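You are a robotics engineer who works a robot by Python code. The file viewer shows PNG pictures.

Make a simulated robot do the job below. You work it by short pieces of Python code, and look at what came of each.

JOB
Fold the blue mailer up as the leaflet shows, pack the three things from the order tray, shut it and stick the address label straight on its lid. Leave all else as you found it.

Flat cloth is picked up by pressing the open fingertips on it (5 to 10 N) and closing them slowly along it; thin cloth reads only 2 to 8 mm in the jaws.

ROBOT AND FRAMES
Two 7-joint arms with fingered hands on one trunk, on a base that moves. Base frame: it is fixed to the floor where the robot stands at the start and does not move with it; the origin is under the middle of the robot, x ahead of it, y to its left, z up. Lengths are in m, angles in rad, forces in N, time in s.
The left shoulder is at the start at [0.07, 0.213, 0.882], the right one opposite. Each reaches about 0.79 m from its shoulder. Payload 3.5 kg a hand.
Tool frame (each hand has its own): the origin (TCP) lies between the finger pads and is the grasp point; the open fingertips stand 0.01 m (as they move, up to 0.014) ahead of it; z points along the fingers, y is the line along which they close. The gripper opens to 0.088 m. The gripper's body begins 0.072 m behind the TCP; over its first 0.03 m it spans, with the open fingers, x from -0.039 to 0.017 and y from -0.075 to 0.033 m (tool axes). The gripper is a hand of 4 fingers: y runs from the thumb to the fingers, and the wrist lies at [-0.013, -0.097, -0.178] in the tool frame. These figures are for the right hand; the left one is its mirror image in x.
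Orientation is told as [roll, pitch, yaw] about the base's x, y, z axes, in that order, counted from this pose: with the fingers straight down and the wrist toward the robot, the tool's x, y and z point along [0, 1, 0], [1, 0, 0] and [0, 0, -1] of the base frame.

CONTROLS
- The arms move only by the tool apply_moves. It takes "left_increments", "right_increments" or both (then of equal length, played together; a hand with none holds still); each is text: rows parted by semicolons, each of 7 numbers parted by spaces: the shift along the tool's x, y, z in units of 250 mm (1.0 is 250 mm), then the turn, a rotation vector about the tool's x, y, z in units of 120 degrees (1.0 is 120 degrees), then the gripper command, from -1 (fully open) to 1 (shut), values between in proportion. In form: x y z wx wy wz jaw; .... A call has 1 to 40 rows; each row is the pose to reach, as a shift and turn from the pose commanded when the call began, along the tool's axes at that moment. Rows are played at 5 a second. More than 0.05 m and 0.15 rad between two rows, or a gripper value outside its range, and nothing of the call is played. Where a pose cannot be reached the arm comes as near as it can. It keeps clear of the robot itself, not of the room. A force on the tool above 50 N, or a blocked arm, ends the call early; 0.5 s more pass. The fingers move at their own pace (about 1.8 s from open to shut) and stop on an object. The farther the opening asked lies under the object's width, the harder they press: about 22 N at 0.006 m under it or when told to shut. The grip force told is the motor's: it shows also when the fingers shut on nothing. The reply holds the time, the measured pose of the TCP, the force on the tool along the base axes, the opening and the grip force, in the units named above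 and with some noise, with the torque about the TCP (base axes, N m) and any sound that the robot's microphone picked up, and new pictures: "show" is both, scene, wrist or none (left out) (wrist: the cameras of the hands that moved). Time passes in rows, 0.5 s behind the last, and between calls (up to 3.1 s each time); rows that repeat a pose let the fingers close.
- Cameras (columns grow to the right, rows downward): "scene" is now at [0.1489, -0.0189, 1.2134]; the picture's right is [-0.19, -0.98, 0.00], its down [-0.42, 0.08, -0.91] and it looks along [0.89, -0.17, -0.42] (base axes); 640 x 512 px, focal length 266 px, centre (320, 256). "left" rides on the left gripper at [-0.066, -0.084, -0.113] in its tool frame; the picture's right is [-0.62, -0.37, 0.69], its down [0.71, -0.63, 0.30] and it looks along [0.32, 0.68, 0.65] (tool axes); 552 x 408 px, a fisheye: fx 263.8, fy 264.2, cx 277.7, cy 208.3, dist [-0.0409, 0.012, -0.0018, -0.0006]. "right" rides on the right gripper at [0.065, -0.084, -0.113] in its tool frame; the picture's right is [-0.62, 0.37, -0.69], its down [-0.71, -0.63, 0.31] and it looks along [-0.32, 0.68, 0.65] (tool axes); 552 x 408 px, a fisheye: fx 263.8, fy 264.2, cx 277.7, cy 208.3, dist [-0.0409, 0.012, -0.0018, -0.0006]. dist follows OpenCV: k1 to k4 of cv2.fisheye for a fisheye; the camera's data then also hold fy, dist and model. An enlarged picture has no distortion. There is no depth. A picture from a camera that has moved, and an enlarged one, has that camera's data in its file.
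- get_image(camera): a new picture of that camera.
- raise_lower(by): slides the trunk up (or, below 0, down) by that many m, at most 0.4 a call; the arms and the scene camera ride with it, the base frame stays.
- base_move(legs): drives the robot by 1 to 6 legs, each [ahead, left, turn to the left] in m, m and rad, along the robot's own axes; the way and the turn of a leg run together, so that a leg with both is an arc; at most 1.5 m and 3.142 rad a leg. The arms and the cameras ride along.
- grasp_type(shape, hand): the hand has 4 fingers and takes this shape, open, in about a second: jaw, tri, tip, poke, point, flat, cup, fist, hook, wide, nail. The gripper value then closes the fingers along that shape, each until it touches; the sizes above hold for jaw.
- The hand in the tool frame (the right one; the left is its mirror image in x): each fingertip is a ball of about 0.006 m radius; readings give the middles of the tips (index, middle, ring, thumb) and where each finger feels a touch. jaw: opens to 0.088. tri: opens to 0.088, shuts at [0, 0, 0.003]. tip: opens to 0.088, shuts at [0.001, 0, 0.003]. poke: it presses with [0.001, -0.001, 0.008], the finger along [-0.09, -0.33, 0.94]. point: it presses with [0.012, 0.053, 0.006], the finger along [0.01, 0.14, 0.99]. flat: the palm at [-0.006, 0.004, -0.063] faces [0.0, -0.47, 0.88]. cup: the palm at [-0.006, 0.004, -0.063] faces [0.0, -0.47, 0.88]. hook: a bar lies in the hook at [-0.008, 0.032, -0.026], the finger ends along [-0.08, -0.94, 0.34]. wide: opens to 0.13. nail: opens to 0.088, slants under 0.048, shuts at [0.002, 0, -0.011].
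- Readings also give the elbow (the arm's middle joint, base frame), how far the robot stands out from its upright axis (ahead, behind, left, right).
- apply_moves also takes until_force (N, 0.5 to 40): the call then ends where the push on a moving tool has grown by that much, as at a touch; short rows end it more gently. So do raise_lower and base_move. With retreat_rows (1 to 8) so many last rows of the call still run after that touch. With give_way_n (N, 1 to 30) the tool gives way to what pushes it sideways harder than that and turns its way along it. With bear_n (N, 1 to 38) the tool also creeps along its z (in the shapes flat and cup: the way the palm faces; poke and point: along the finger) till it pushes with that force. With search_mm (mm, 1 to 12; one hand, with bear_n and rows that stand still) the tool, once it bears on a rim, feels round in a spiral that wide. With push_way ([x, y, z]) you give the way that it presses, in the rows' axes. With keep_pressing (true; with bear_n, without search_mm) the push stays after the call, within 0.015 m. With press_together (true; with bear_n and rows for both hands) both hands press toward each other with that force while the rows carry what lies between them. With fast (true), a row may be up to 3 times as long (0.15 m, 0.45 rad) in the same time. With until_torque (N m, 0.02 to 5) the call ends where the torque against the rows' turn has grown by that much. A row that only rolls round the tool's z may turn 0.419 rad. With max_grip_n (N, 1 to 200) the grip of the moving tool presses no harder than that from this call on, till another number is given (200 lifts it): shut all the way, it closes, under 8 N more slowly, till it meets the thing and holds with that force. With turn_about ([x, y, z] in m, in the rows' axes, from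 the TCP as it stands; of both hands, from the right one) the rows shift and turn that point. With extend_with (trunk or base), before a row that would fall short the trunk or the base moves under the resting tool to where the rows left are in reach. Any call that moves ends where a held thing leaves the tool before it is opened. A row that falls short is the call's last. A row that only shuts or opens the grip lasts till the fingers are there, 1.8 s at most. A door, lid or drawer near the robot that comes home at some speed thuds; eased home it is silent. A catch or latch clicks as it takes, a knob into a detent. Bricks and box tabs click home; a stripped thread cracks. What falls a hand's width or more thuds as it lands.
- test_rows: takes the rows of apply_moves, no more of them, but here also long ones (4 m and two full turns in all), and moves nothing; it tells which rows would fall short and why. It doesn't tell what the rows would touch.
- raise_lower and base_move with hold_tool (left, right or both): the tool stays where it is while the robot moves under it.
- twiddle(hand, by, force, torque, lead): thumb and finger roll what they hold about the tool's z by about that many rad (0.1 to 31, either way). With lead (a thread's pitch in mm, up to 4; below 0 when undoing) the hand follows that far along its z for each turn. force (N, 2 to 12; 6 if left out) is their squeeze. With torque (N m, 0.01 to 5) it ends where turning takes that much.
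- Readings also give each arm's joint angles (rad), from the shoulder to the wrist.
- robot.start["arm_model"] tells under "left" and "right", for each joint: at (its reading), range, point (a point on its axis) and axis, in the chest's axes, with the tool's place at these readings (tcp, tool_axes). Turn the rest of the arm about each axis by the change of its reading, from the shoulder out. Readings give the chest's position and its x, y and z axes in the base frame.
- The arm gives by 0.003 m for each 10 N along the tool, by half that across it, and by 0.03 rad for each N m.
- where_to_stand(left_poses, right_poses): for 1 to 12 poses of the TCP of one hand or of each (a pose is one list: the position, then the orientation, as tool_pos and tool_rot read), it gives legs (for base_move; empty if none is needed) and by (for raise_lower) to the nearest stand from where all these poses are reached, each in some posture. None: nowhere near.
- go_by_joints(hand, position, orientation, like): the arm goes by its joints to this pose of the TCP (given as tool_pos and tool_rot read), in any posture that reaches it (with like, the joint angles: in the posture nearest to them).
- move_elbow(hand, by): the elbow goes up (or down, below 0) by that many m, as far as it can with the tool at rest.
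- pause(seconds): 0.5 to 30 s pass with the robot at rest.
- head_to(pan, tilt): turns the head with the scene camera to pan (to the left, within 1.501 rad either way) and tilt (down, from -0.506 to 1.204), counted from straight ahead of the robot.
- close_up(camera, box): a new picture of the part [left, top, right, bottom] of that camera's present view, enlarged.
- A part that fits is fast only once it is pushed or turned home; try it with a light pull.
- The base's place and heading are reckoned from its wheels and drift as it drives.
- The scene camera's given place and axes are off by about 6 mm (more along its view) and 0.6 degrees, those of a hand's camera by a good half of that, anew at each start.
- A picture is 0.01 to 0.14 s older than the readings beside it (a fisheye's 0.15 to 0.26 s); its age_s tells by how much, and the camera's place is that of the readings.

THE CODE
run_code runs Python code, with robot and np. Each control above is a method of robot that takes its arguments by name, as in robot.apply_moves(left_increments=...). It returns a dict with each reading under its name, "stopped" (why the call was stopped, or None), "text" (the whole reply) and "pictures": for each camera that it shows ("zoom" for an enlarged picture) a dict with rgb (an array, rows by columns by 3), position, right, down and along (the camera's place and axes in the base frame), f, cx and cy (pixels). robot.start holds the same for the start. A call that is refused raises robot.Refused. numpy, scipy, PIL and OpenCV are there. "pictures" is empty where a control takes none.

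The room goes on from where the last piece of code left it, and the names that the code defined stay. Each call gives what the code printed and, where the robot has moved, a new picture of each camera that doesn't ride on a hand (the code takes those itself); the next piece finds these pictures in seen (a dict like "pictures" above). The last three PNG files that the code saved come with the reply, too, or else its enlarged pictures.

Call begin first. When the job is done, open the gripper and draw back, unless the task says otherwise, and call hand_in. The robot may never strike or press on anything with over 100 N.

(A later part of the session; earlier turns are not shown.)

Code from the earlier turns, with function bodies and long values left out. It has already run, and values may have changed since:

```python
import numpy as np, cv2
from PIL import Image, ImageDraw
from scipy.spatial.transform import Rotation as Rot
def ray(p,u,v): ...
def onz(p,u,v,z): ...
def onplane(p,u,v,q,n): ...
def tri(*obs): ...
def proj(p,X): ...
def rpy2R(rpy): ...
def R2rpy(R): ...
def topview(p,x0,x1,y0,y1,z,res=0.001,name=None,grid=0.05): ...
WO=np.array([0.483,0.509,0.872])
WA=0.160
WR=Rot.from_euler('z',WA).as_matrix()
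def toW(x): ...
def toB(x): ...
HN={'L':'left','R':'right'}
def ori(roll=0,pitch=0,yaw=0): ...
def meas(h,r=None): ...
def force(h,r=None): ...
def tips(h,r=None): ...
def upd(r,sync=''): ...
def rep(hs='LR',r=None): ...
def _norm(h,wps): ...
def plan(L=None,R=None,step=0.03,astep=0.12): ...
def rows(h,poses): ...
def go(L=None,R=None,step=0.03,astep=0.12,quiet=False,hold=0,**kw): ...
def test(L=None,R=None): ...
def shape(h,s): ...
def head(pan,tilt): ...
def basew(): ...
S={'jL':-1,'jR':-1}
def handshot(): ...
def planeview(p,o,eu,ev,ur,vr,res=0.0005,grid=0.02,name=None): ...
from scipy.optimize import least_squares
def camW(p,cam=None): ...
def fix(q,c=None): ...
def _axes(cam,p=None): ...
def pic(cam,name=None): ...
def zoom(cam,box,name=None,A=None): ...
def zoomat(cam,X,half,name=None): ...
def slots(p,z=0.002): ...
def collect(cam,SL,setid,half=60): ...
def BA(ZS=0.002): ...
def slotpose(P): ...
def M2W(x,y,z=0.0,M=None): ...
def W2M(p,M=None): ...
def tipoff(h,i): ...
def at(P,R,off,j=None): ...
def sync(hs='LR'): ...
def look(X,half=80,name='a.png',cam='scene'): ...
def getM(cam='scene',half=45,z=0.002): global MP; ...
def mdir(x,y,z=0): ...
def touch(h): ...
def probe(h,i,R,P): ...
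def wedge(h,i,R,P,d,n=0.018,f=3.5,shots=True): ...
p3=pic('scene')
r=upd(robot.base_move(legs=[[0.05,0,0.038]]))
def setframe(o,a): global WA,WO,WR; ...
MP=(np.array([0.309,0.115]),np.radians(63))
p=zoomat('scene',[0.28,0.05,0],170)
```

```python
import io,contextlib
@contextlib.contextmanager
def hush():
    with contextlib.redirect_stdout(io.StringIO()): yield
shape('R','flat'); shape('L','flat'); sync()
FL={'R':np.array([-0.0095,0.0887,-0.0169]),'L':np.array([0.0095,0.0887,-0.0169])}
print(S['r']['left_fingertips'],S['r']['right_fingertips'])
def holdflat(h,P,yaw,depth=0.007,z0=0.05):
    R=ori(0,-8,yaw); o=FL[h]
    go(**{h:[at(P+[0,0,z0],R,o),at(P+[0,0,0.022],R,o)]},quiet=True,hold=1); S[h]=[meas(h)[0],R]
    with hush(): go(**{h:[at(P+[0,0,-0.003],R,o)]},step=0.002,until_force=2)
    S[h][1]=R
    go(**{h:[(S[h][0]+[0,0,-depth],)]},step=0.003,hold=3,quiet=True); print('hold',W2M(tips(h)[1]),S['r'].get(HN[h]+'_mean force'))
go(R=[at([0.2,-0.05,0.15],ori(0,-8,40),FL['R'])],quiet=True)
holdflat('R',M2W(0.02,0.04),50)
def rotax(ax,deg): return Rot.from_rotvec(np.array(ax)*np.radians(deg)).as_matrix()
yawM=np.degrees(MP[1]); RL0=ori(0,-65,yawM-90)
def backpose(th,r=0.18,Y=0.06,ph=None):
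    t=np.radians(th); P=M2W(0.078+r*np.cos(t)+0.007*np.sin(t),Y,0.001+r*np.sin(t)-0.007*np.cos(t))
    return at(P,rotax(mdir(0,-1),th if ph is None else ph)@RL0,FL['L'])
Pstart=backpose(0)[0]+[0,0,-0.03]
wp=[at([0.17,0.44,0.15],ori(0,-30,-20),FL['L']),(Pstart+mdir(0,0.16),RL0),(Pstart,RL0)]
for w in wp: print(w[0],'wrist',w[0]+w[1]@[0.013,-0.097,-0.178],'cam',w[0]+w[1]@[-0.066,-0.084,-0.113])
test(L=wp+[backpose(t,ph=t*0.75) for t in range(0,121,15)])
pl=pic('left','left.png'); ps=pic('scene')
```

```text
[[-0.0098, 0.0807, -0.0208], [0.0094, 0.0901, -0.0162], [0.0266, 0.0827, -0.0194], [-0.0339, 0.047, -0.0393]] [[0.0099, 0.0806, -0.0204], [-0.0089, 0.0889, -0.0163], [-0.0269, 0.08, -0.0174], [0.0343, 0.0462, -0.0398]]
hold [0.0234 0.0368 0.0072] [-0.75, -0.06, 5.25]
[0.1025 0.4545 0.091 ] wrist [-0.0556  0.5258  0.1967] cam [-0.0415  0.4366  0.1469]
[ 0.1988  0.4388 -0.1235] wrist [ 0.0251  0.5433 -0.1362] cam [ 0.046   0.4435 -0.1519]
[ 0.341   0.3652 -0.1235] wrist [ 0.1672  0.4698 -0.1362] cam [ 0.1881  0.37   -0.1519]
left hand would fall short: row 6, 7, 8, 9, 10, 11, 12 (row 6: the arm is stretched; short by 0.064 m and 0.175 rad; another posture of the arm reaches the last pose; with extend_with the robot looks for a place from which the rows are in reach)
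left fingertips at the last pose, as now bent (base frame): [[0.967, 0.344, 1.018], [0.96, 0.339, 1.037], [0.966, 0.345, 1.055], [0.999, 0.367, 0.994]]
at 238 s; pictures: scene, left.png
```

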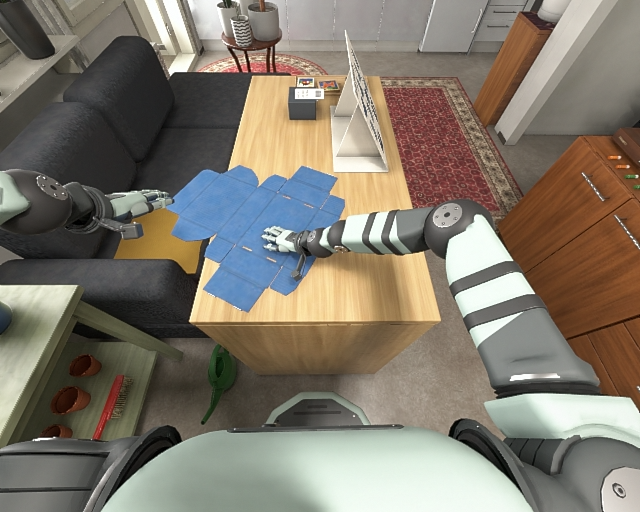

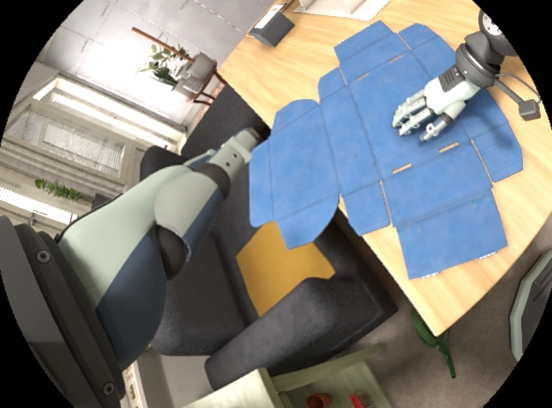

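```python
print(tri((ps,195,262),(pl,312,279)), tri((ps,82,286),(pl,262,369)))
r=upd(robot.raise_lower(by=-0.2,hold_tool='both')); rep(); print(basew())
RL0=ori(0,-58,yawM-90)
def backpose(th,r=0.18,Y=0.08,ph=None):
    t=np.radians(th); P=M2W(0.078+r*np.cos(t)+0.007*np.sin(t),Y,0.001+r*np.sin(t)-0.007*np.cos(t))
    return at(P,rotax(mdir(0,-1),th if ph is None else ph)@RL0,FL['L'])
sync('L')
Pstart=backpose(0)[0]+[0,0,-0.025]
wp=[at([0.19,0.44,0.15],ori(0,-30,-20),FL['L']),(Pstart+mdir(0,0.13),RL0),(Pstart,RL0)]
for w in wp: print(w[0],'wrist',w[0]+w[1]@[0.013,-0.097,-0.178],'cam',w[0]+w[1]@[-0.066,-0.084,-0.113])
test(L=wp+[backpose(t,ph=t*0.75) for t in range(0,121,15)])
```

```text
(array([ 0.3648,  0.5409, -0.3188]), [0.0332, 0.0332]) (array([ 0.1518,  0.7111, -0.1015]), [0.0028, 0.0028])
 | right_touch: [-, [-0.0094, 0.0881, -0.0134], -, -]
L p [0.0991 0.2994 0.2324] rpy [-0.2  2.8 -0.4] F [0.2 0.1 0.2] gap 0.0 gf 0.0 err [ 0.3 -0.8 -4.9] elb [-0.24  0.41  0.37]
R p [ 0.2153  0.0847 -0.0238] rpy [-0.1 -9.1 49.8] F [ 0.1 -1.   6.9] gap 0.0806 gf 0.1 err [2.5 2.  4.4] elb [-0.01 -0.24  0.27]
(array([-0.3383,  0.0005,  0.1609]), np.float64(-0.0018227152609039462))
[0.1225 0.4545 0.091 ] wrist [-0.0356  0.5258  0.1967] cam [-0.0215  0.4366  0.1469]
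[ 0.1984  0.439  -0.1152] wrist [ 0.0246  0.5435 -0.1031] cam [ 0.0434  0.4449 -0.1265]
[ 0.3139  0.3793 -0.1152] wrist [ 0.1401  0.4838 -0.1031] cam [ 0.1589  0.3851 -0.1265]
left hand would fall short: row 6, 7, 8, 9, 10, 11, 12, 13, 14, 15, 16, 17 (row 6: joint 1 at its end (1 is at the shoulder); short by 0.056 m and 0.122 rad; another posture of the arm reaches the last pose; with extend_with the robot looks for a place from which the rows are in reach)
left fingertips at the last pose, as now bent (base frame): [[0.976, 0.363, 1.025], [0.968, 0.357, 1.044], [0.973, 0.364, 1.062], [1.003, 0.389, 1.0]]
at 242 s; pictures: scene
```

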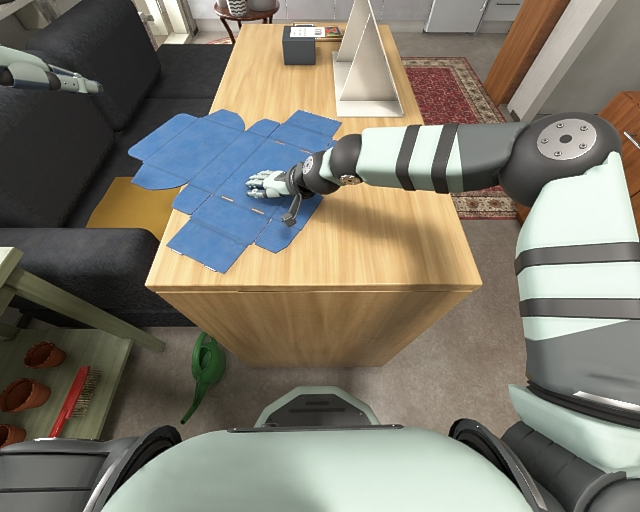

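```python
lib7=r'''
AM=robot.start['arm_model']
def fk(h,q):
    m=AM[HN[h]]; R=np.eye(3); t=np.zeros(3); pts=[]
    for i in range(7):
        a=np.array(m['axis'][i]); a=a/np.linalg.norm(a); p=np.array(m['point'][i]); pts.append(R@p+t)
        Ri=Rot.from_rotvec(a*(q[i]-m['at'][i])).as_matrix(); t=R@(p-Ri@p)+t; R=R@Ri
    C=WR.T@np.array(S['r']['chest axes']).T; c=toW(S['r']['chest position'])
    return C@(R@np.array(m['tcp'])+t)+c, C@R@np.array(m['tool_axes']).T, np.array(pts)@C.T+c
def qnow(h): return np.array(S['r'][HN[h]+'_joint angles'])
def ik(h,p,R,q0,elb=None,w=0.02):
    rg=np.array(AM[HN[h]]['range']); lo=rg[:,0]+0.03; hi=rg[:,1]-0.03; mid=rg.mean(1); half=(rg[:,1]-rg[:,0])/2
    def f(q):
        a,b,pts=fk(h,q); r=np.r_[(a-p)*10,Rot.from_matrix(b@R.T).as_rotvec()*2,w*((q-mid)/half)**3,0.004*(q-q0)]
        if elb is not None: r=np.r_[r,0.1*(pts[3]-elb)]
        return r
    s=least_squares(f,np.clip(q0,lo+1e-3,hi-1e-3),bounds=(lo,hi),max_nfev=60)
    a,b,pts=fk(h,s.x); return s.x,np.linalg.norm(a-p),Rot.from_matrix(b@R.T).magnitude(),pts
def iks(h,p,R,n=10):
    rg=np.array(AM[HN[h]]['range']); out=[]; rs=np.random.RandomState(0)
    for k in range(n):
        q0=qnow(h) if k==0 else rg[:,0]+(rg[:,1]-rg[:,0])*rs.uniform(0.2,0.8,7)
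        q,e,ea,pts=ik(h,p,R,q0)
        if e<0.003 and ea<0.02 and not any(np.abs(q-o[0]).max()<0.3 for o in out): out.append((q,pts[3]))
    return out
def gojoint(h,p,R,like=None):
    kw={} if like is None else {'like':[float(x) for x in like]}
    r=upd(robot.go_by_joints(hand=HN[h],position=toB(p).tolist(),orientation=R2rpy(WR@R).tolist(),**kw)); S[h]=[np.array(p,float),R]; rep(h); return r
'''
open('lib.py','a').write(lib7); exec(lib7)
print(fk('L',qnow('L'))[0],meas('L')[0],qnow('L'),qnow('R'))
ps2=pic('scene')
for z in (-0.4,-0.35,-0.3,-0.25,-0.2): print(z,onz(ps,115,259,z),onz(ps2,90,228,z))
for w in wp+[backpose(t,ph=t*0.75) for t in (45,90,120)]:
    print('--',w[0]); 
    for q,e in iks('L',w[0],w[1],6): print(q.round(2),e.round(2))
```

```text
[0.0961 0.3009 0.235 ] [0.0989 0.2992 0.2324] [ 3.002  0.812  0.813  1.766  1.358 -0.496 -0.775] [ 2.     0.175  1.038  1.555  0.433  0.037 -0.941]
-0.4 [ 0.4329  0.9144 -0.4   ] [ 0.4544  0.896  -0.4   ]
-0.35 [ 0.4022  0.8704 -0.35  ] [ 0.4151  0.8429 -0.35  ]
-0.3 [ 0.3715  0.8265 -0.3   ] [ 0.3757  0.7898 -0.3   ]
-0.25 [ 0.3408  0.7826 -0.25  ] [ 0.3363  0.7366 -0.25  ]
-0.2 [ 0.3101  0.7386 -0.2   ] [ 0.2969  0.6835 -0.2   ]
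-- [0.1225 0.4545 0.091 ]
[ 2.04  1.81  1.51  1.84  0.82 -0.28 -1.7 ] [-0.31  0.51  0.14]
[ 2.8   0.58 -1.    1.79 -1.19 -0.15 -0.9 ] [-0.17  0.4   0.37]
-- [ 0.1984  0.439  -0.1152]
[ 0.67  1.18  1.62  1.02 -1.04 -0.57 -1.39] [-0.18  0.47  0.05]
-- [ 0.3139  0.3793 -0.1152]
[ 0.88  0.82  1.64  0.67 -0.8  -0.62 -1.44] [-0.1   0.41  0.02]
[ 1.14  0.19 -0.97  0.68  0.78  1.51  1.69] [-0.02  0.29  0.02]
-- [0.3141 0.3798 0.0481]
[ 1.76  1.14  0.81  1.29 -0.72 -0.31 -1.9 ] [-0.13  0.47  0.16]
[ 0.87  0.39 -2.32  1.02  1.44  0.36  2.77] [-0.06  0.34 -0.  ]
-- [0.2728 0.2999 0.14  ]
[ 2.23  1.3   0.74  1.85 -0.27 -0.07 -2.65] [-0.18  0.49  0.2 ]
[ 2.55  0.83 -0.09  1.79 -0.92  0.09 -2.33] [-0.13  0.43  0.31]
-- [0.2356 0.228  0.1509]
[ 2.64  0.67 -0.12  2.1  -0.93  0.32 -2.81] [-0.13  0.4   0.34]
at 242 s; pictures: none, as the robot has not moved
```

```python
q,e,ea,pts=ik('L',np.array([0.15,0.43,0.10]),RL0,np.array([1.5,1.3,1.5,1.5,-0.5,-0.4,-1.4])); print(q,e,ea,pts[3])
gojoint('L',np.array([0.15,0.43,0.10]),RL0,q); print(qnow('L'))
wp=[(Pstart+mdir(0,0.135)+[0,0,0.1],RL0),(Pstart+mdir(0,0.135),RL0),(Pstart,RL0)]
test(L=wp+[backpose(t,ph=t*0.7) for t in range(0,121,15)])
```

```text
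[ 1.5951  1.812   1.352   1.8126 -0.273  -0.4824 -1.5852] 2.2891154173888213e-06 1.4713669793011367e-05 [-0.3129  0.5066  0.1529]
 | right_touch: [-, [-0.0085, 0.0883, -0.0134], -, -]
L p [0.1498 0.4303 0.0993] rpy [ -0.3 -58.2 -27. ] F [-0.1 -0.3 -0.1] gap 0.0 gf 0.2 err [-0.2  0.3 -0.7] elb [-0.33  0.5   0.15]
[ 1.723  1.827  1.258  1.822 -0.227 -0.485 -1.611]
every row is in reach
left fingertips at the last pose, as now bent (base frame): [[0.974, 0.364, 1.02], [0.968, 0.358, 1.04], [0.976, 0.363, 1.057], [0.999, 0.391, 0.995]]
at 246 s; pictures: scene
```

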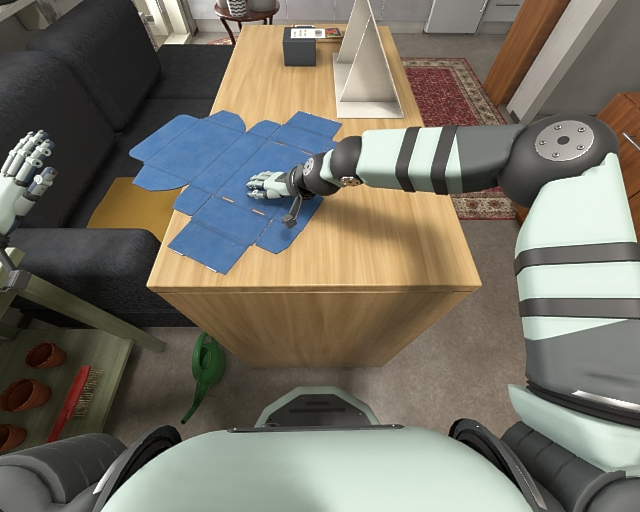

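```python
go(R=[(S['R'][0]+[0,0,-0.003],)],quiet=True)
go(L=wp,until_force=8,step=0.02)
go(L=[backpose(t,ph=t*0.7) for t in (0,10,20)],step=0.008,hold=4)
print(S['r']['left_mean force'],S['r']['right_mean force'],touch('L'))
look(M2W(0.15,0.0,0.03),130); pic('right','right.png')
```

```text
| right_touch: [-, [-0.0091, 0.0885, -0.0137], -, -]
 | left joints allow a turn about the tool's z of: [0.175, 0.0]
L p [ 0.3145  0.3792 -0.1166] rpy [ -0.1 -58.7 -28.2] F [-0.2  0.2  0.6] gap 0.0 gf 0.0 err [ 0.7 -0.1 -1.4] elb [-0.1   0.38  0.01]
 | left_touch: [-, [0.0056, 0.0946, -0.026], -, -]
 | right_touch: [-, [-0.0093, 0.0881, -0.0131], -, -]
 | left joints allow a turn about the tool's z of: [1.047, -3.316]
L p [ 0.3194  0.3898 -0.0264] rpy [ 25.  -55.7 -48.5] F [ 0.3  0.1 -1.4] gap 0.0 gf 0.1 err [-0.1 -0.2  1.6] elb [-0.09  0.44  0.11]
[-0.03, -0.57, -1.63] [0.43, -0.11, 9.87] [None, [0.2434, 0.0851, 0.0664], None, None]
at 265 s; pictures: scene, a.png, right.png
```

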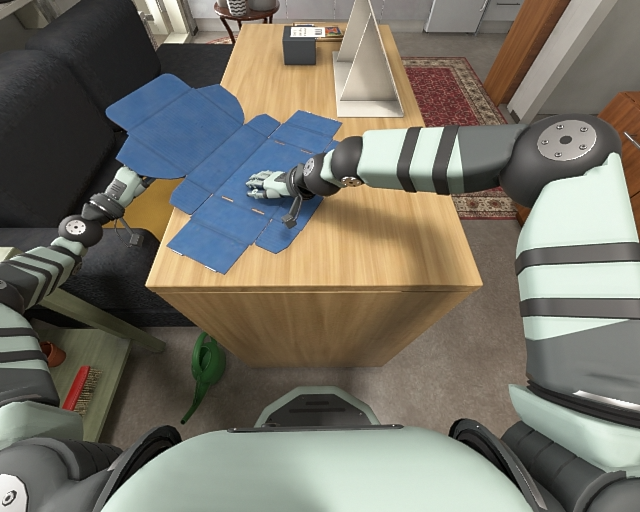

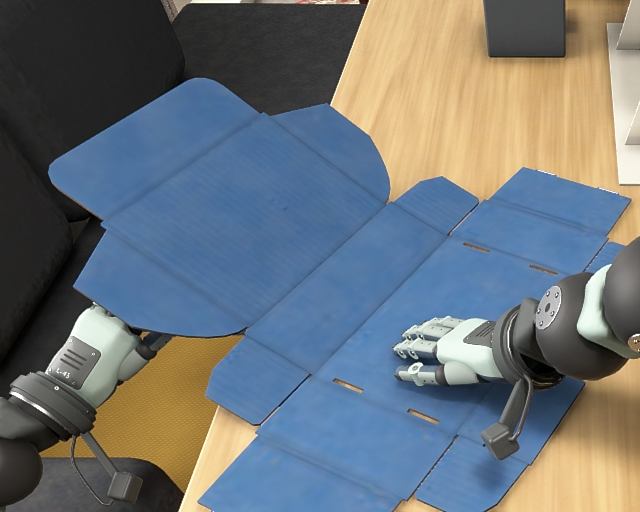

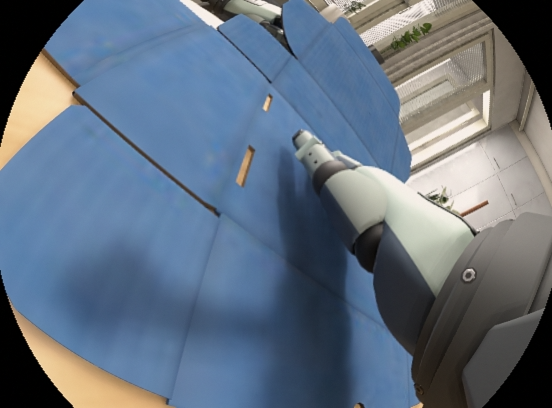

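```python
lib8=r'''
def _mir(P): return [(x,-y) for x,y in P]
PAN={}
PAN['base']=(None,None,None,[(-78,-120),(78,-120),(78,120),(-78,120)])
PAN['front']=('base',(-78,0),(0,1),[(-78,-117),(-78,117),(-151,117),(-151,11),(-140,0),(-151,-11),(-151,-117)])
PAN['back']=('base',(78,0),(0,-1),[(78,-117),(78,117),(154,117),(154,-117)])
PAN['lid']=('back',(154,0),(0,-1),[(154,-108),(154,108),(305,108),(305,-108)])
PAN['tuck']=('lid',(305,0),(0,-1),[(305,-104),(305,104),(353,104),(368,98),(374,84),(374,-84),(368,-98),(353,-104)])
for s,sg in (('L',1),('R',-1)):
    m=(lambda P:P) if sg==1 else _mir
    PAN['ef'+s]=('front',(0,117*sg),(sg,0),m([(-81,117),(-81,190),(-133,190),(-146,164),(-149,117)]))
    PAN['eb'+s]=('back',(0,117*sg),(sg,0),m([(81,117),(81,190),(135,190),(147,164),(150,117)]))
    PAN['fl'+s]=('lid',(0,108*sg),(sg,0),m([(155,108),(160,126),(171,141),(193,158),(220,173),(276,173),(298,108)]))
    PAN['s'+s]=('base',(0,120*sg),(sg,0),m([(-79,120),(79,120),(79,194),(-79,194)]))
    PAN['t'+s]=('s'+s,(0,194*sg),(sg,0),m([(-75,194),(75,194),(75,201),(-75,201)]))
    PAN['i'+s]=('t'+s,(0,201*sg),(sg,0),m([(-75,201),(75,201),(72,272),(-72,272)]))
ANG={k:0.0 for k in PAN}
def panT(n,A=None):
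    A=A or ANG; par,q,ax,_=PAN[n]
    if par is None: return np.eye(3),np.zeros(3)
    R,t=panT(par,A); q=np.array([q[0]/1000,q[1]/1000,0.002]); Ri=Rot.from_rotvec(np.r_[ax,0]*np.radians(A[n])).as_matrix()
    return R@Ri,R@(q-Ri@q)+t
def PL(n,x,y,off=0,A=None):
    R,t=panT(n,A); return R@np.array([x/1000,y/1000,0.002+off/1000])+t
def PW(n,x,y,off=0,A=None,M=None): return M2W(*PL(n,x,y,off,A),M=M)
def overlay(p,name='a.png',only=None,pts=()):
    im=Image.fromarray(p['rgb']); d=ImageDraw.Draw(im)
    for n in (only or PAN):
        V=np.array([PW(n,*v) for v in PAN[n][3]]); V=np.vstack([V,V[:1]])
        V=np.vstack([np.linspace(V[i],V[i+1],5) for i in range(len(V)-1)])
        d.line([tuple(x) for x in proj(p,V)],fill=(255,60,0),width=1)
    for X in pts:
        u,v=proj(p,X)[0]; d.ellipse([u-3,v-3,u+3,v+3],outline=(0,255,0))
    if name: im.save(name)
    return np.array(im)
def fitang(obs,free,pose=False):
    global MP
    def un(v):
        A=dict(ANG); A.update(dict(zip(free,v))); M=(v[-3:-1]/1000,np.radians(v[-1])) if pose else MP; return A,M
    def f(v):
        A,M=un(v); return np.concatenate([proj(p,PW(n,x,y,0,A,M))[0]-[u,w] for p,n,x,y,u,w in obs])
    v0=np.array([ANG[k] for k in free]+([MP[0][0]*1000,MP[0][1]*1000,np.degrees(MP[1])] if pose else []))
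    s=least_squares(f,v0); A,M=un(s.x); ANG.update(A); MP=M
    print({k:round(ANG[k],1) for k in free},MP[0],np.degrees(MP[1]).round(1),'px',np.abs(s.fun).max().round(1))
'''
open('lib.py','a').write(lib8); exec(lib8)
p=look(M2W(0.15,0.0,0.03),130)
fitang([(p,'back',154,117,246,336),(p,'back',154,-117,394,203),(p,'lid',305,108,104,223),(p,'lid',305,-108,261,114),(p,'ebL',81,190,258,424),(p,'ebR',81,-190,478,203)],['back','lid'])
overlay(p)
```

```text
{'back': np.float64(15.0), 'lid': np.float64(11.2)} [0.2997 0.1068] 62.6 px 4.9
at 265 s; pictures: a.png
```

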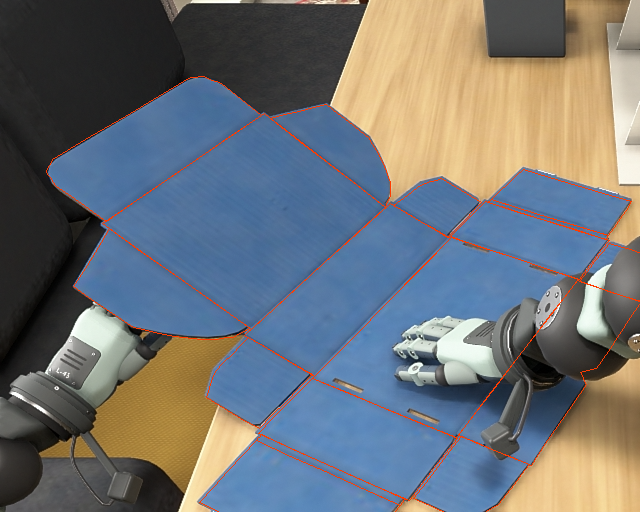

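```python
lib9=r'''
def handpts(h,shp=None):
    sx=1 if h=='R' else -1; T=np.array(S['r'][HN[h]+'_fingertips']); shp=shp or S['r'][HN[h]+'_shape']; out=[]
    for i,kx in enumerate((0.007,-0.009,-0.024)):
        k=np.array([kx*sx,0.028,-0.066]); t=T[i]; d=np.linalg.norm(t-k); b=np.sqrt(max(0.081**2-d*d,0))/2*0.9
        u=(t-k)/d; nrm=np.array([0,u[2],-u[1]]); mid=(k+t)/2+nrm*b
        out+=[('tip%d'%i,t,0.007),('dip%d'%i,(t+mid)/2,0.007),('pip%d'%i,mid,0.008),('prox%d'%i,(k+mid)/2,0.008),('kn%d'%i,k,0.010)]
    t=T[3]; b=np.array([0.003*sx,-0.025,-0.085]); d=np.linalg.norm(t-b); u=(t-b)/d; nrm=-np.array([0,u[2],-u[1]]); mid=(b+t)/2+nrm*np.sqrt(max(0.095**2-d*d,0))/2
    out+=[('thumb',t,0.007),('thip',(t+mid)/2+nrm*0.002,0.009),('thmcp',mid,0.012),('thenar',(b+mid)/2,0.016)]
    out+=[('palm',np.array([-0.01*sx,0.0,-0.088]),0.022),('palm2',np.array([-0.012*sx,-0.03,-0.113]),0.026),('flange',np.array([-0.013*sx,-0.058,-0.14]),0.035),('wrist',np.array([-0.013*sx,-0.097,-0.178]),0.042),
          ('cam',np.array([0.068*sx,-0.087,-0.118]),0.018),('camarm',np.array([0.035*sx,-0.075,-0.135]),0.01)]
    return out
def _pd(P,n,A):
    R,t=panT(n,A); q=R.T@(W2M(P)-t); poly=np.array(PAN[n][3],np.float32)
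    d=-cv2.pointPolygonTest(poly,(float(q[0]*1000),float(q[1]*1000)),True)/1000
    return np.hypot(max(d,0),q[2]-0.001)-0.001
CB=[0,1.23,-0.312,0.31]
def clear(h,pose,A=None,lim=0.006,skip=(),pr=True):
    p,R=pose[0],pose[1]; out={}
    for nm,o,r in handpts(h):
        P=p+R@o; d=np.linalg.norm([max(CB[0]-P[0],0,P[0]-CB[1]),max(CB[2]-P[1],0,P[1]-CB[3]),max(P[2],0)])-r
        if d<lim: out[nm+':table']=round(d*1000)
        for n in PAN:
            if n in skip: continue
            d=_pd(P,n,A or ANG)-r
            if d<lim: out[nm+':'+n]=round(d*1000)
    if pr: print(out)
    return out
def AA(**k): A=dict(ANG); A.update(k); return A
'''
open('lib.py','a').write(lib9); exec(lib9)
def bp(th,r,ph,pt=-58,Y=0.08):
    t=np.radians(th); P=M2W(0.078+r*np.cos(t)+0.008*np.sin(t),Y,0.001+r*np.sin(t)-0.008*np.cos(t))
    return at(P,rotax(mdir(0,-1),ph)@ori(0,pt,yawM-90),FL['L'])
path=[(30,.16,25,-58),(45,.13,38,-55),(60,.11,50,-55),(75,.10,62,-55),(90,.09,75,-55),(105,.09,88,-55),(120,.09,100,-55)]
for a in path: print(a,end=' '); clear('L',bp(*a),AA(back=a[0],lid=3))
test(L=[bp(*a) for a in path])
```

```text
(30, 0.16, 25, -58) {'dip0:lid': 3, 'dip0:flL': 3, 'pip0:flL': -1, 'tip1:lid': 0, 'dip1:lid': 3, 'dip1:flL': 4, 'pip1:flL': 4, 'pip2:flL': 3}
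(45, 0.13, 38, -55) {'tip0:lid': 4, 'dip0:lid': -1, 'dip0:flL': 0, 'pip0:flL': -6, 'tip1:lid': -2, 'dip1:lid': 0, 'dip1:flL': 2, 'pip1:flL': 0, 'dip2:lid': 5, 'dip2:flL': 5, 'pip2:flL': 0}
(60, 0.11, 50, -55) {'tip0:lid': 1, 'dip0:lid': -3, 'dip0:flL': -3, 'pip0:flL': -8, 'prox0:flL': 5, 'tip1:lid': -3, 'dip1:lid': -2, 'dip1:flL': 1, 'pip1:flL': -1, 'dip2:lid': 4, 'dip2:flL': 5, 'pip2:flL': -1}
(75, 0.1, 62, -55) {'tip0:back': 0, 'tip0:lid': 0, 'dip0:back': -2, 'dip0:lid': -5, 'dip0:flL': -4, 'pip0:back': 2, 'pip0:ebL': 2, 'pip0:flL': -8, 'tip1:lid': -4, 'dip1:lid': -2, 'dip1:flL': 0, 'pip1:flL': -2, 'dip2:lid': 4, 'dip2:flL': 5, 'pip2:flL': -1}
(90, 0.09, 75, -55) {'tip0:back': -2, 'tip0:lid': 2, 'dip0:back': -6, 'dip0:lid': -2, 'dip0:ebL': 3, 'dip0:flL': -1, 'pip0:back': -1, 'pip0:ebL': -7, 'pip0:flL': 0, 'prox0:ebL': 2, 'tip1:lid': -4, 'dip1:lid': -3, 'dip1:flL': 0, 'pip1:flL': -3, 'dip2:lid': 4, 'dip2:flL': 4, 'pip2:flL': -1}
(105, 0.09, 88, -55) {'tip0:back': -3, 'tip0:lid': 1, 'dip0:back': -7, 'dip0:lid': -3, 'dip0:ebL': 3, 'dip0:flL': -1, 'pip0:back': 0, 'pip0:ebL': -6, 'pip0:flL': 0, 'prox0:ebL': 1, 'tip1:lid': -5, 'dip1:lid': -3, 'dip1:flL': 0, 'pip1:flL': -3, 'dip2:lid': 5, 'dip2:flL': 5, 'pip2:flL': -1}
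(120, 0.09, 100, -55) {'tip0:back': -4, 'tip0:lid': 0, 'dip0:back': -8, 'dip0:lid': -3, 'dip0:ebL': 3, 'dip0:flL': -2, 'pip0:back': 0, 'pip0:ebL': -5, 'pip0:flL': 0, 'prox0:ebL': 0, 'tip1:lid': -5, 'dip1:lid': -4, 'dip1:flL': -1, 'pip1:flL': -3, 'dip2:lid': 5, 'dip2:flL': 5, 'pip2:flL': 0, 'thumb:back': 5, 'thumb:ebL': 4}
every row is in reach
left fingertips at the last pose, as now bent (base frame): [[1.022, 0.348, 0.945], [1.008, 0.348, 0.962], [1.014, 0.351, 0.981], [1.052, 0.375, 0.924]]
at 265 s; pictures: scene
```

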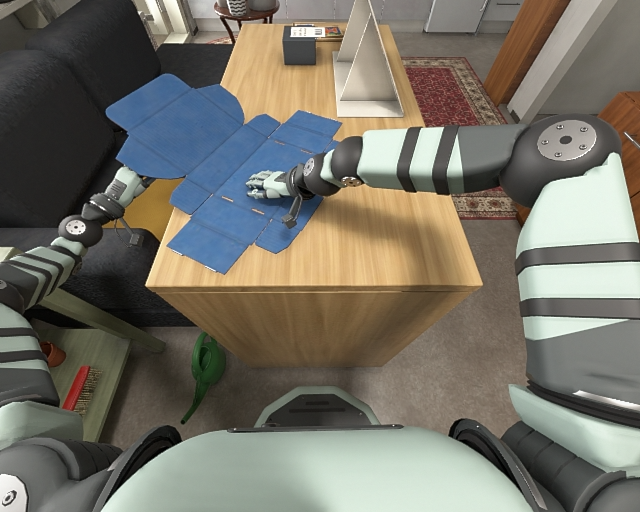

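```python
def mf(h): return (WR.T@np.array(S['r'][HN[h]+'_mean force'])).round(2)
ims=[]
for a in [(30,.16,25,-58),(45,.13,38,-58),(60,.11,50,-58)]:
    go(L=[bp(*a)],step=0.008,astep=0.06,hold=5,quiet=True); print(a,mf('L'),mf('R'),touch('L'))
p=look(M2W(0.1,0.0,0.08),150,None); ANG.update(back=60,lid=5); ims.append(overlay(p,None,['base','back','lid','tuck']))
for a in [(45,.13,38,-58),(30,.16,25,-58),(15,.18,12,-58)]:
    go(L=[bp(*a)],step=0.008,astep=0.06,hold=5,quiet=True); print(a,mf('L'),mf('R'),touch('L'))
p2=look(M2W(0.1,0.0,0.08),150,None); ims.append(p2['rgb'])
Image.fromarray(np.hstack(ims)).save('a.png')
```

```text
(30, 0.16, 25, -58) [ 0.85  1.37 -0.99] [-0.28 -0.07  9.9 ] [None, [0.2143, 0.0765, 0.0761], None, None]
(45, 0.13, 38, -58) [ 0.79  1.96 -1.08] [-0.38 -0.47 10.13] [None, [0.1697, 0.085, 0.0901], None, None]
(60, 0.11, 50, -58) [ 1.63  2.3  -0.71] [-0.36 -0.15 10.03] [None, [0.1322, 0.0821, 0.0946], None, None]
(45, 0.13, 38, -58) [ 0.28  0.34 -1.1 ] [-0.45 -0.59  9.87] [None, [0.1692, 0.082, 0.0894], None, None]
(30, 0.16, 25, -58) [-0.1   0.08 -0.19] [-0.19 -0.27  9.81] [None, [0.2154, 0.0826, 0.0777], None, None]
(15, 0.18, 12, -58) [-0.02  0.08 -0.04] [-0.37 -0.06  9.44] []
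at 280 s; pictures: scene, a.png
```

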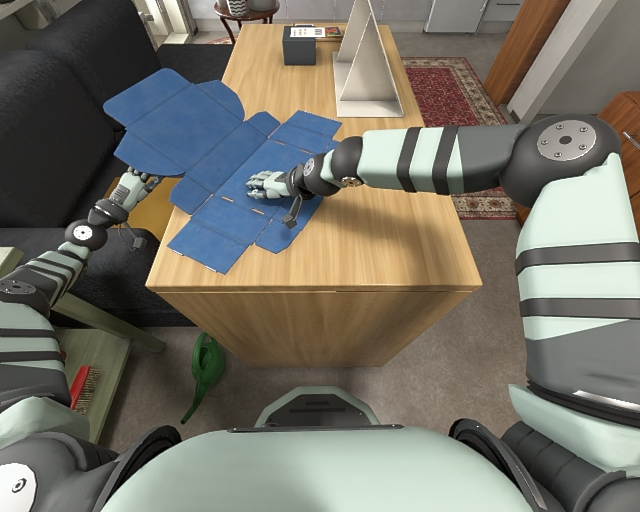

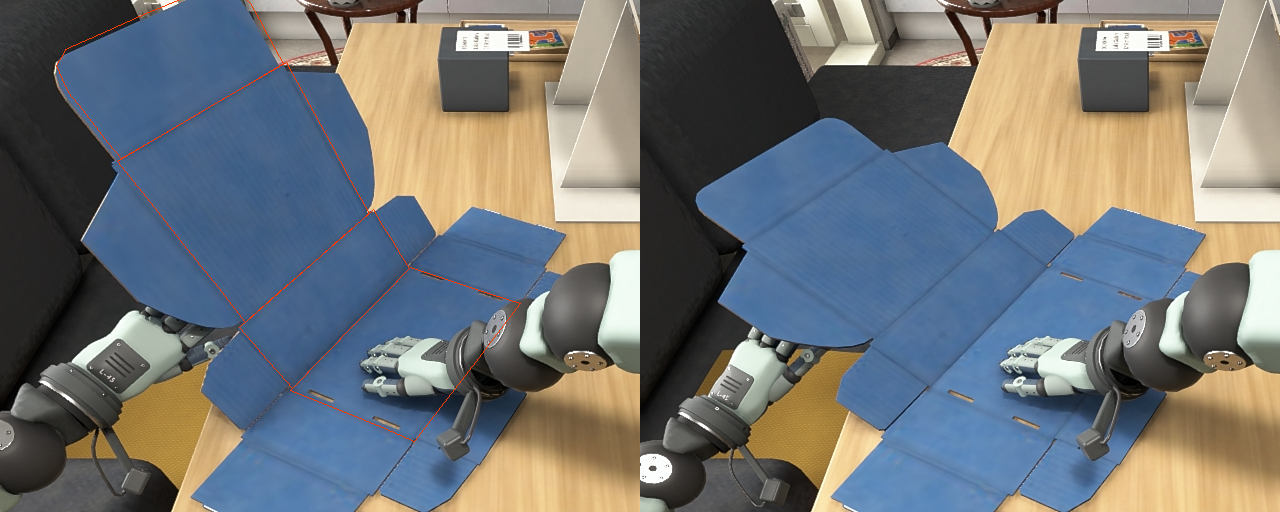

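```python
clear('R',meas('R'),AA(back=130,lid=5),lim=0.01)
path=[(30,.16,25,-58),(45,.13,38,-58),(60,.11,50,-58),(75,.10,62,-58),(90,.09,75,-58),(103,.09,86,-58),(115,.09,96,-58)]
go(L=[bp(*a) for a in path[:5]],step=0.008,astep=0.06,hold=5,quiet=True); print(mf('L'),mf('R'),touch('L'))
go(L=[bp(*a) for a in path[5:]],step=0.008,astep=0.06,hold=6,quiet=True); print(mf('L'),mf('R'),touch('L'))
p=look(M2W(0.05,0.0,0.12),170,None); ANG.update(back=115,lid=3); ims=[overlay(p,None,['base','back','lid','tuck'])]
go(L=[bp(*a) for a in path[5:1:-1]],step=0.008,astep=0.06,hold=5,quiet=True); print(mf('L'),mf('R'),touch('L'))
p2=look(M2W(0.05,0.0,0.12),170,None); ANG.update(back=85,lid=0); ims.append(overlay(p2,None,['base','back','lid','tuck']))
Image.fromarray(np.hstack(ims)).save('a.png')
```

```text
{'tip0:table': 1, 'tip0:base': -1, 'tip1:table': -1, 'tip1:base': -3, 'tip2:table': 2, 'tip2:base': 0, 'thip:base': 10}
[1.63 1.96 0.91] [ 0.26 -0.06  9.81] [None, [0.0803, 0.0817, 0.0899], None, None]
[0.23 2.2  1.24] [ 0.25  0.05 10.08] [[0.0498, 0.0885, 0.0639], None, None, None]
[0.31 0.33 0.04] [-0.72 -0.57  9.97] []
at 293 s; pictures: scene, a.png
```

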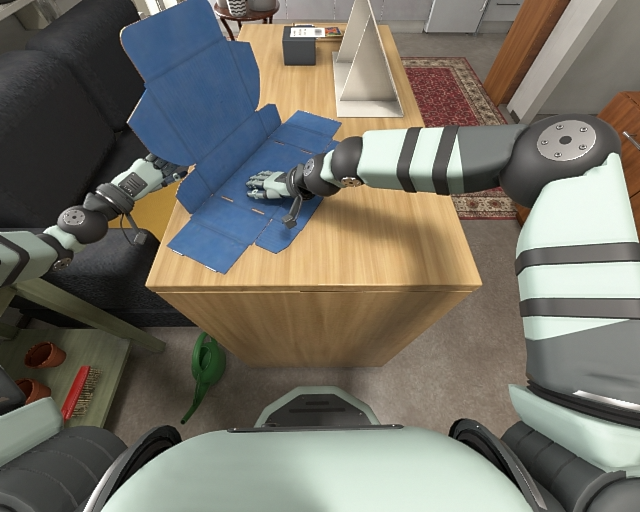

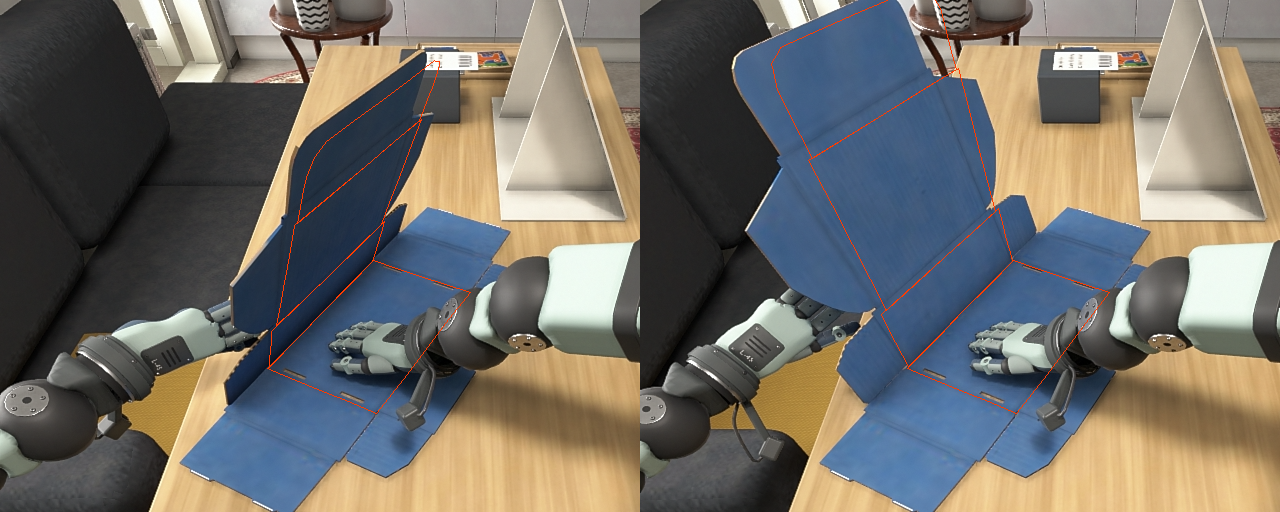

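```python
path+= [(123,.09,104,-58),(131,.09,112,-58)]
clear('L',bp(*path[-1]),AA(back=131,lid=3),skip=('back','lid','flL','ebL'))
go(L=[bp(*a) for a in path[3:]],step=0.008,astep=0.06,hold=10,quiet=True); print(mf('L'),mf('R'),touch('L'))
p=look(M2W(0.05,0.0,0.12),170,None); ANG.update(back=131,lid=0); ims=[overlay(p,None,['base','back','lid','tuck'])]
go(L=[bp(*a) for a in path[7:2:-1]],step=0.008,astep=0.06,hold=5,quiet=True); print(mf('L'),mf('R'),touch('L'))
p2=look(M2W(0.05,0.0,0.12),170,None); ANG.update(back=90,lid=0); ims.append(overlay(p2,None,['base','back','lid','tuck']))
Image.fromarray(np.hstack(ims)).save('a.png')
```

```text
{}
 | left_touch: [[-0.0119, 0.0834, -0.0266], [0.0054, 0.0926, -0.0231], -, -]
 | left hand out of reach, approached as far as the arm can: row 21 (row 21: joint 5, 7 at its end (1 is at the shoulder); short by 0.006 m and 0.052 rad)
 | right_touch: [-, [-0.0089, 0.0896, -0.0135], -, -]
 | left joints allow a turn about the tool's z of: [0.698, -3.665]
L p [0.2544 0.2588 0.0966] rpy [ 99.2  15.8 -83.9] F [2.9 2.2 1.2] gap 0.0806 gf 0.0 err [ 5.7  5.6 -0.3] elb [-0.06  0.32  0.32]
Traceback (most recent call last):
  File "code40", line 3, in <module>
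    go(L=[bp(*a) for a in path[3:]],step=0.008,astep=0.06,hold=10,quiet=True); print(mf('L'),mf('R'),touch('L'))
                                                                                     ~~^^^^^
  File "code38", line 1, in mf
    def mf(h): return (WR.T@np.array(S['r'][HN[h]+'_mean force'])).round(2)
                                     ~~~~~~^^^^^^^^^^^^^^^^^^^^^
KeyError: 'left_mean force'
at 298 s; pictures: scene
```

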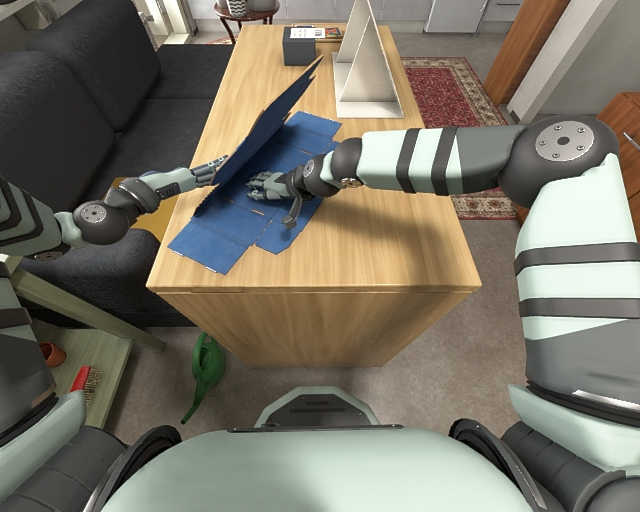

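```python
def mf(h):
    k=HN[h]+'_mean force'; return (WR.T@np.array(S['r'].get(k,S['r'][HN[h]+'_contact_force']))).round(2)
go(L=[bp(130,.09,102)],step=0.005,astep=0.06,hold=10,quiet=True); print(mf('L'),mf('R'),touch('L'))
p=look(M2W(0.05,0.0,0.12),170,None); ANG.update(back=131,lid=0); ims=[overlay(p,None,['base','back','lid','tuck'])]
go(L=[bp(*a) for a in path[6:2:-1]],step=0.008,astep=0.06,hold=5,quiet=True); print(mf('L'),mf('R'),touch('L'))
p2=look(M2W(0.05,0.0,0.12),170,None); ANG.update(back=90,lid=0); ims.append(overlay(p2,None,['base','back','lid','tuck']))
Image.fromarray(np.hstack(ims)).save('a.png')
```

```text
[1.44 2.41 0.97] [-0.49 -0.52  9.84] [[0.0309, 0.0834, 0.0524], None, None, None]
[0.14 0.17 0.05] [ 0.11 -0.14  9.47] []
at 306 s; pictures: scene, a.png
```

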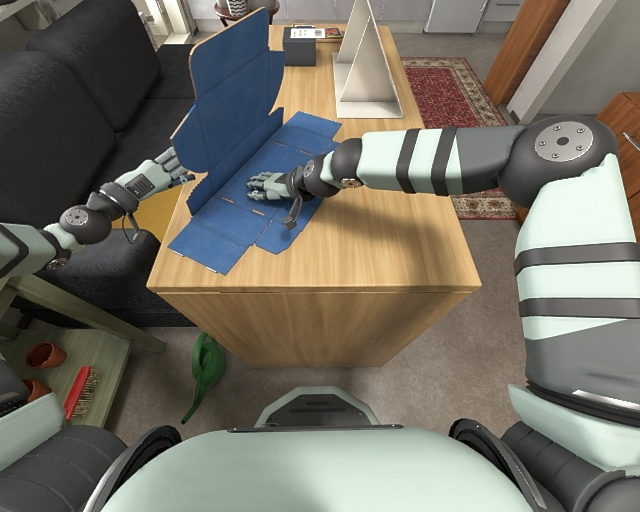

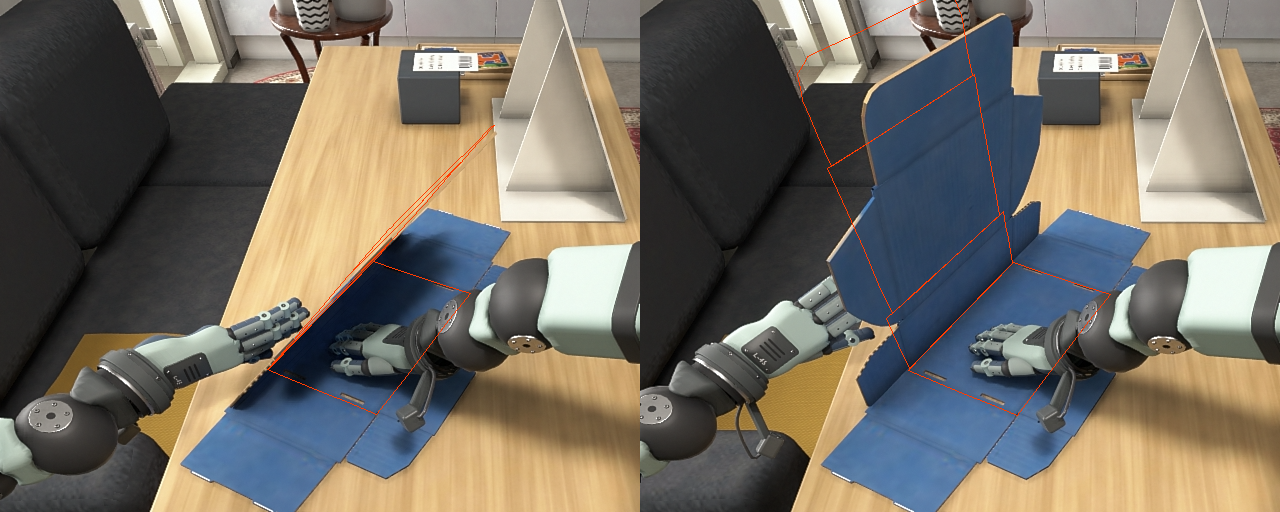

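```python
fitang([(p2,'back',154,117,897-640,330),(p2,'lid',305,108,871-640,188),(p2,'lid',305,-108,1014-640,88),(p2,'ebL',81,190,866-640,406),(p2,'ebR',135,-190,1040-640,205)],['back','lid'])
upd(robot.pause(seconds=15))
p3=look(M2W(0.05,0.0,0.12),170,None); overlay(p3,'a.png')
```

```text
{'back': np.float64(102.7), 'lid': np.float64(-1.6)} [0.2997 0.1068] 62.6 px 5.0
at 321 s; pictures: scene, a.png
```

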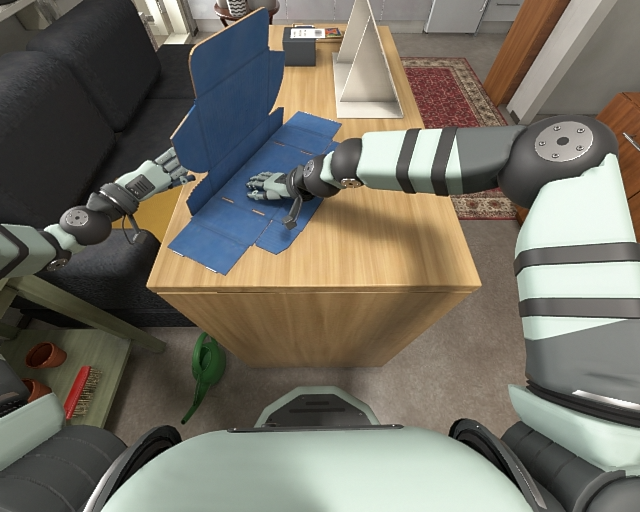

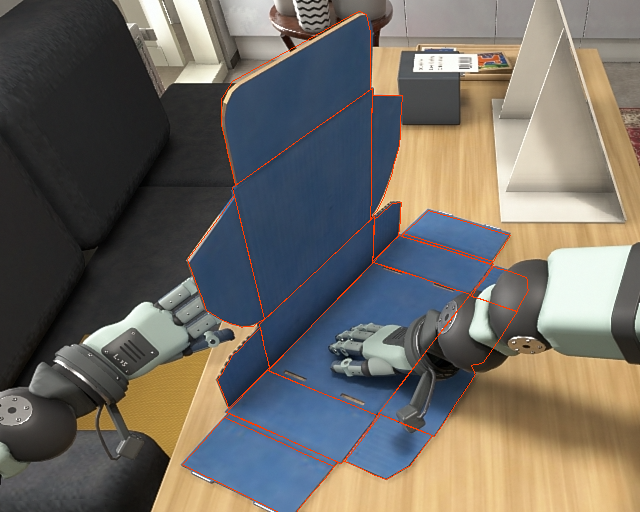

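```python
def frame(y,z):
    z=np.array(z,float); z/=np.linalg.norm(z); y=np.array(y,float); y=y-z*(y@z); y/=np.linalg.norm(y); return np.array([np.cross(y,z),y,z]).T
def PN(n,A=None): return mdir(*(panT(n,A)[0]@[0,0,1]))
G=PW('flL',245,148,-1); RG=frame(-PN('flL'),mdir(0,-1))
print(G,np.degrees(R2rpy(RG)))
p,R=meas('L')
w1=(p+mdir(0.02,0.10,0.02),R); w2=(G+mdir(0.03,0.10,0.0),RG); w3=(G+mdir(0,0.05),RG)
M2=(np.array([0.10,0.0]),0.0)
def carry(pose,M1,M2,dz=0):
    Rz=rotax([0,0,1],np.degrees(M2[1]-M1[1])); return (M2W(*W2M(pose[0],M1),M=M2)+[0,0,dz],Rz@pose[1])
def midM(M1,M2,t): return (M1[0]+(M2[0]-M1[0])*t,M1[1]+(M2[1]-M1[1])*t)
test(L=[w1,w2,w3,(G,RG)]+[carry((G,RG),MP,midM(MP,M2,t)) for t in (0.25,0.5,0.75,1)])
```

```text
[0.1889 0.2146 0.1656] [-90.     -11.0748  62.6435]
left hand would fall short: row 9, 10 (row 9: joint 4 at its end (1 is at the shoulder); short by 0.02 m and 0.297 rad; another posture of the arm reaches the last pose; with extend_with the robot looks for a place from which the rows are in reach)
left fingertips at the last pose, as now bent (base frame): [[0.996, 0.37, 1.069], [0.993, 0.358, 1.052], [0.997, 0.361, 1.033], [1.007, 0.41, 1.086]]
at 321 s; pictures: scene
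```

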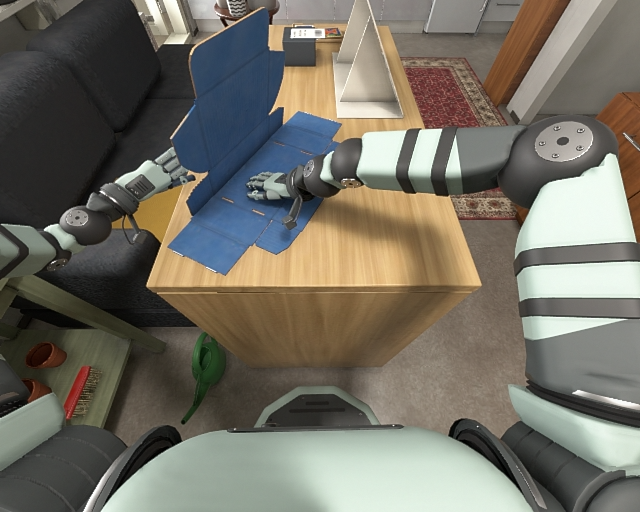

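```python
r=upd(robot.raise_lower(by=0.16,hold_tool='both')); rep(); print(basew()); sync('L')
p,R=meas('L')
w1=(p+mdir(0.02,0.08,0.02),R); w2=(G+mdir(0.03,0.09,0.0),RG); w3=(G+mdir(0,0.05),RG)
test(L=[w1,w2,w3,(G,RG)]+[carry((G,RG),MP,midM(MP,M2,t)) for t in (0.25,0.5,0.75,1)])
```

```text
| right_touch: [[0.0106, 0.0804, -0.015], [-0.0094, 0.089, -0.0142], -, -]
L p [0.2797 0.3172 0.0475] rpy [ 75.5 -23.3 -83. ] F [-0.4 -0.1 -0.7] gap 0.0804 gf 0.1 err [-3.3 -2.5 -0.1] elb [-0.07  0.4   0.26]
R p [ 0.215   0.085  -0.0273] rpy [-0.1 -9.9 49.8] F [-2.6 -0.8 10.3] gap 0.0001 gf 0.0 err [2.2 2.3 3.9] elb [ 0.01 -0.22  0.32]
(array([-0.3357,  0.0001,  0.3208]), np.float64(-0.0018227152609039462))
every row is in reach
left fingertips at the last pose, as now bent (base frame): [[0.999, 0.363, 1.071], [0.996, 0.351, 1.054], [1.0, 0.356, 1.035], [1.01, 0.404, 1.089]]
at 324 s; pictures: scene
```

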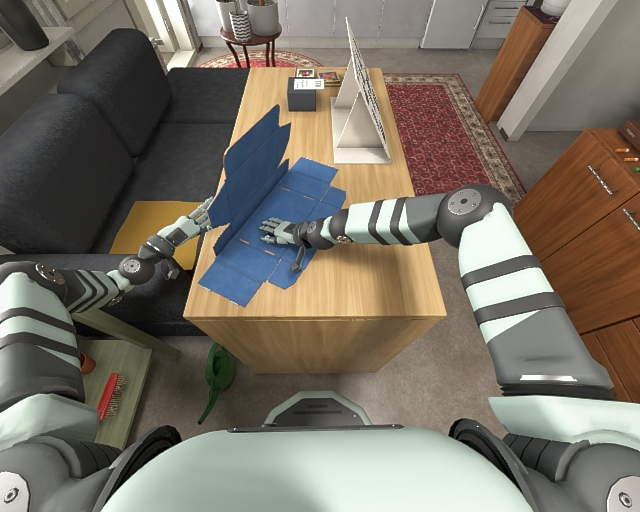

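```python
go(L=[w1,(G+mdir(0.06,0.11,0.0),RG)],quiet=True); shape('L','jaw')
go(L=[(G+mdir(0,0.07),RG,-0.3)],quiet=True,hold=2); sync('L')
go(L=[(G,RG)],step=0.01,until_force=4,hold=1)
pl=pic('left'); overlay(pl,'left.png',['back','lid','flL','ebL'],pts=[G])
```

```text
| right_touch: [-, [-0.0096, 0.0887, -0.0127], -, -]
 | left joints allow a turn about the tool's z of: [2.618, -0.698]
L p [0.1914 0.2129 0.1661] rpy [-90.  -11.1  62.7] F [0.4 0.4 0.2] gap 0.06 gf 0.0 err [ 2.5 -1.7  0.5] elb [-0.19  0.4   0.12]
at 336 s; pictures: scene, left.png
```

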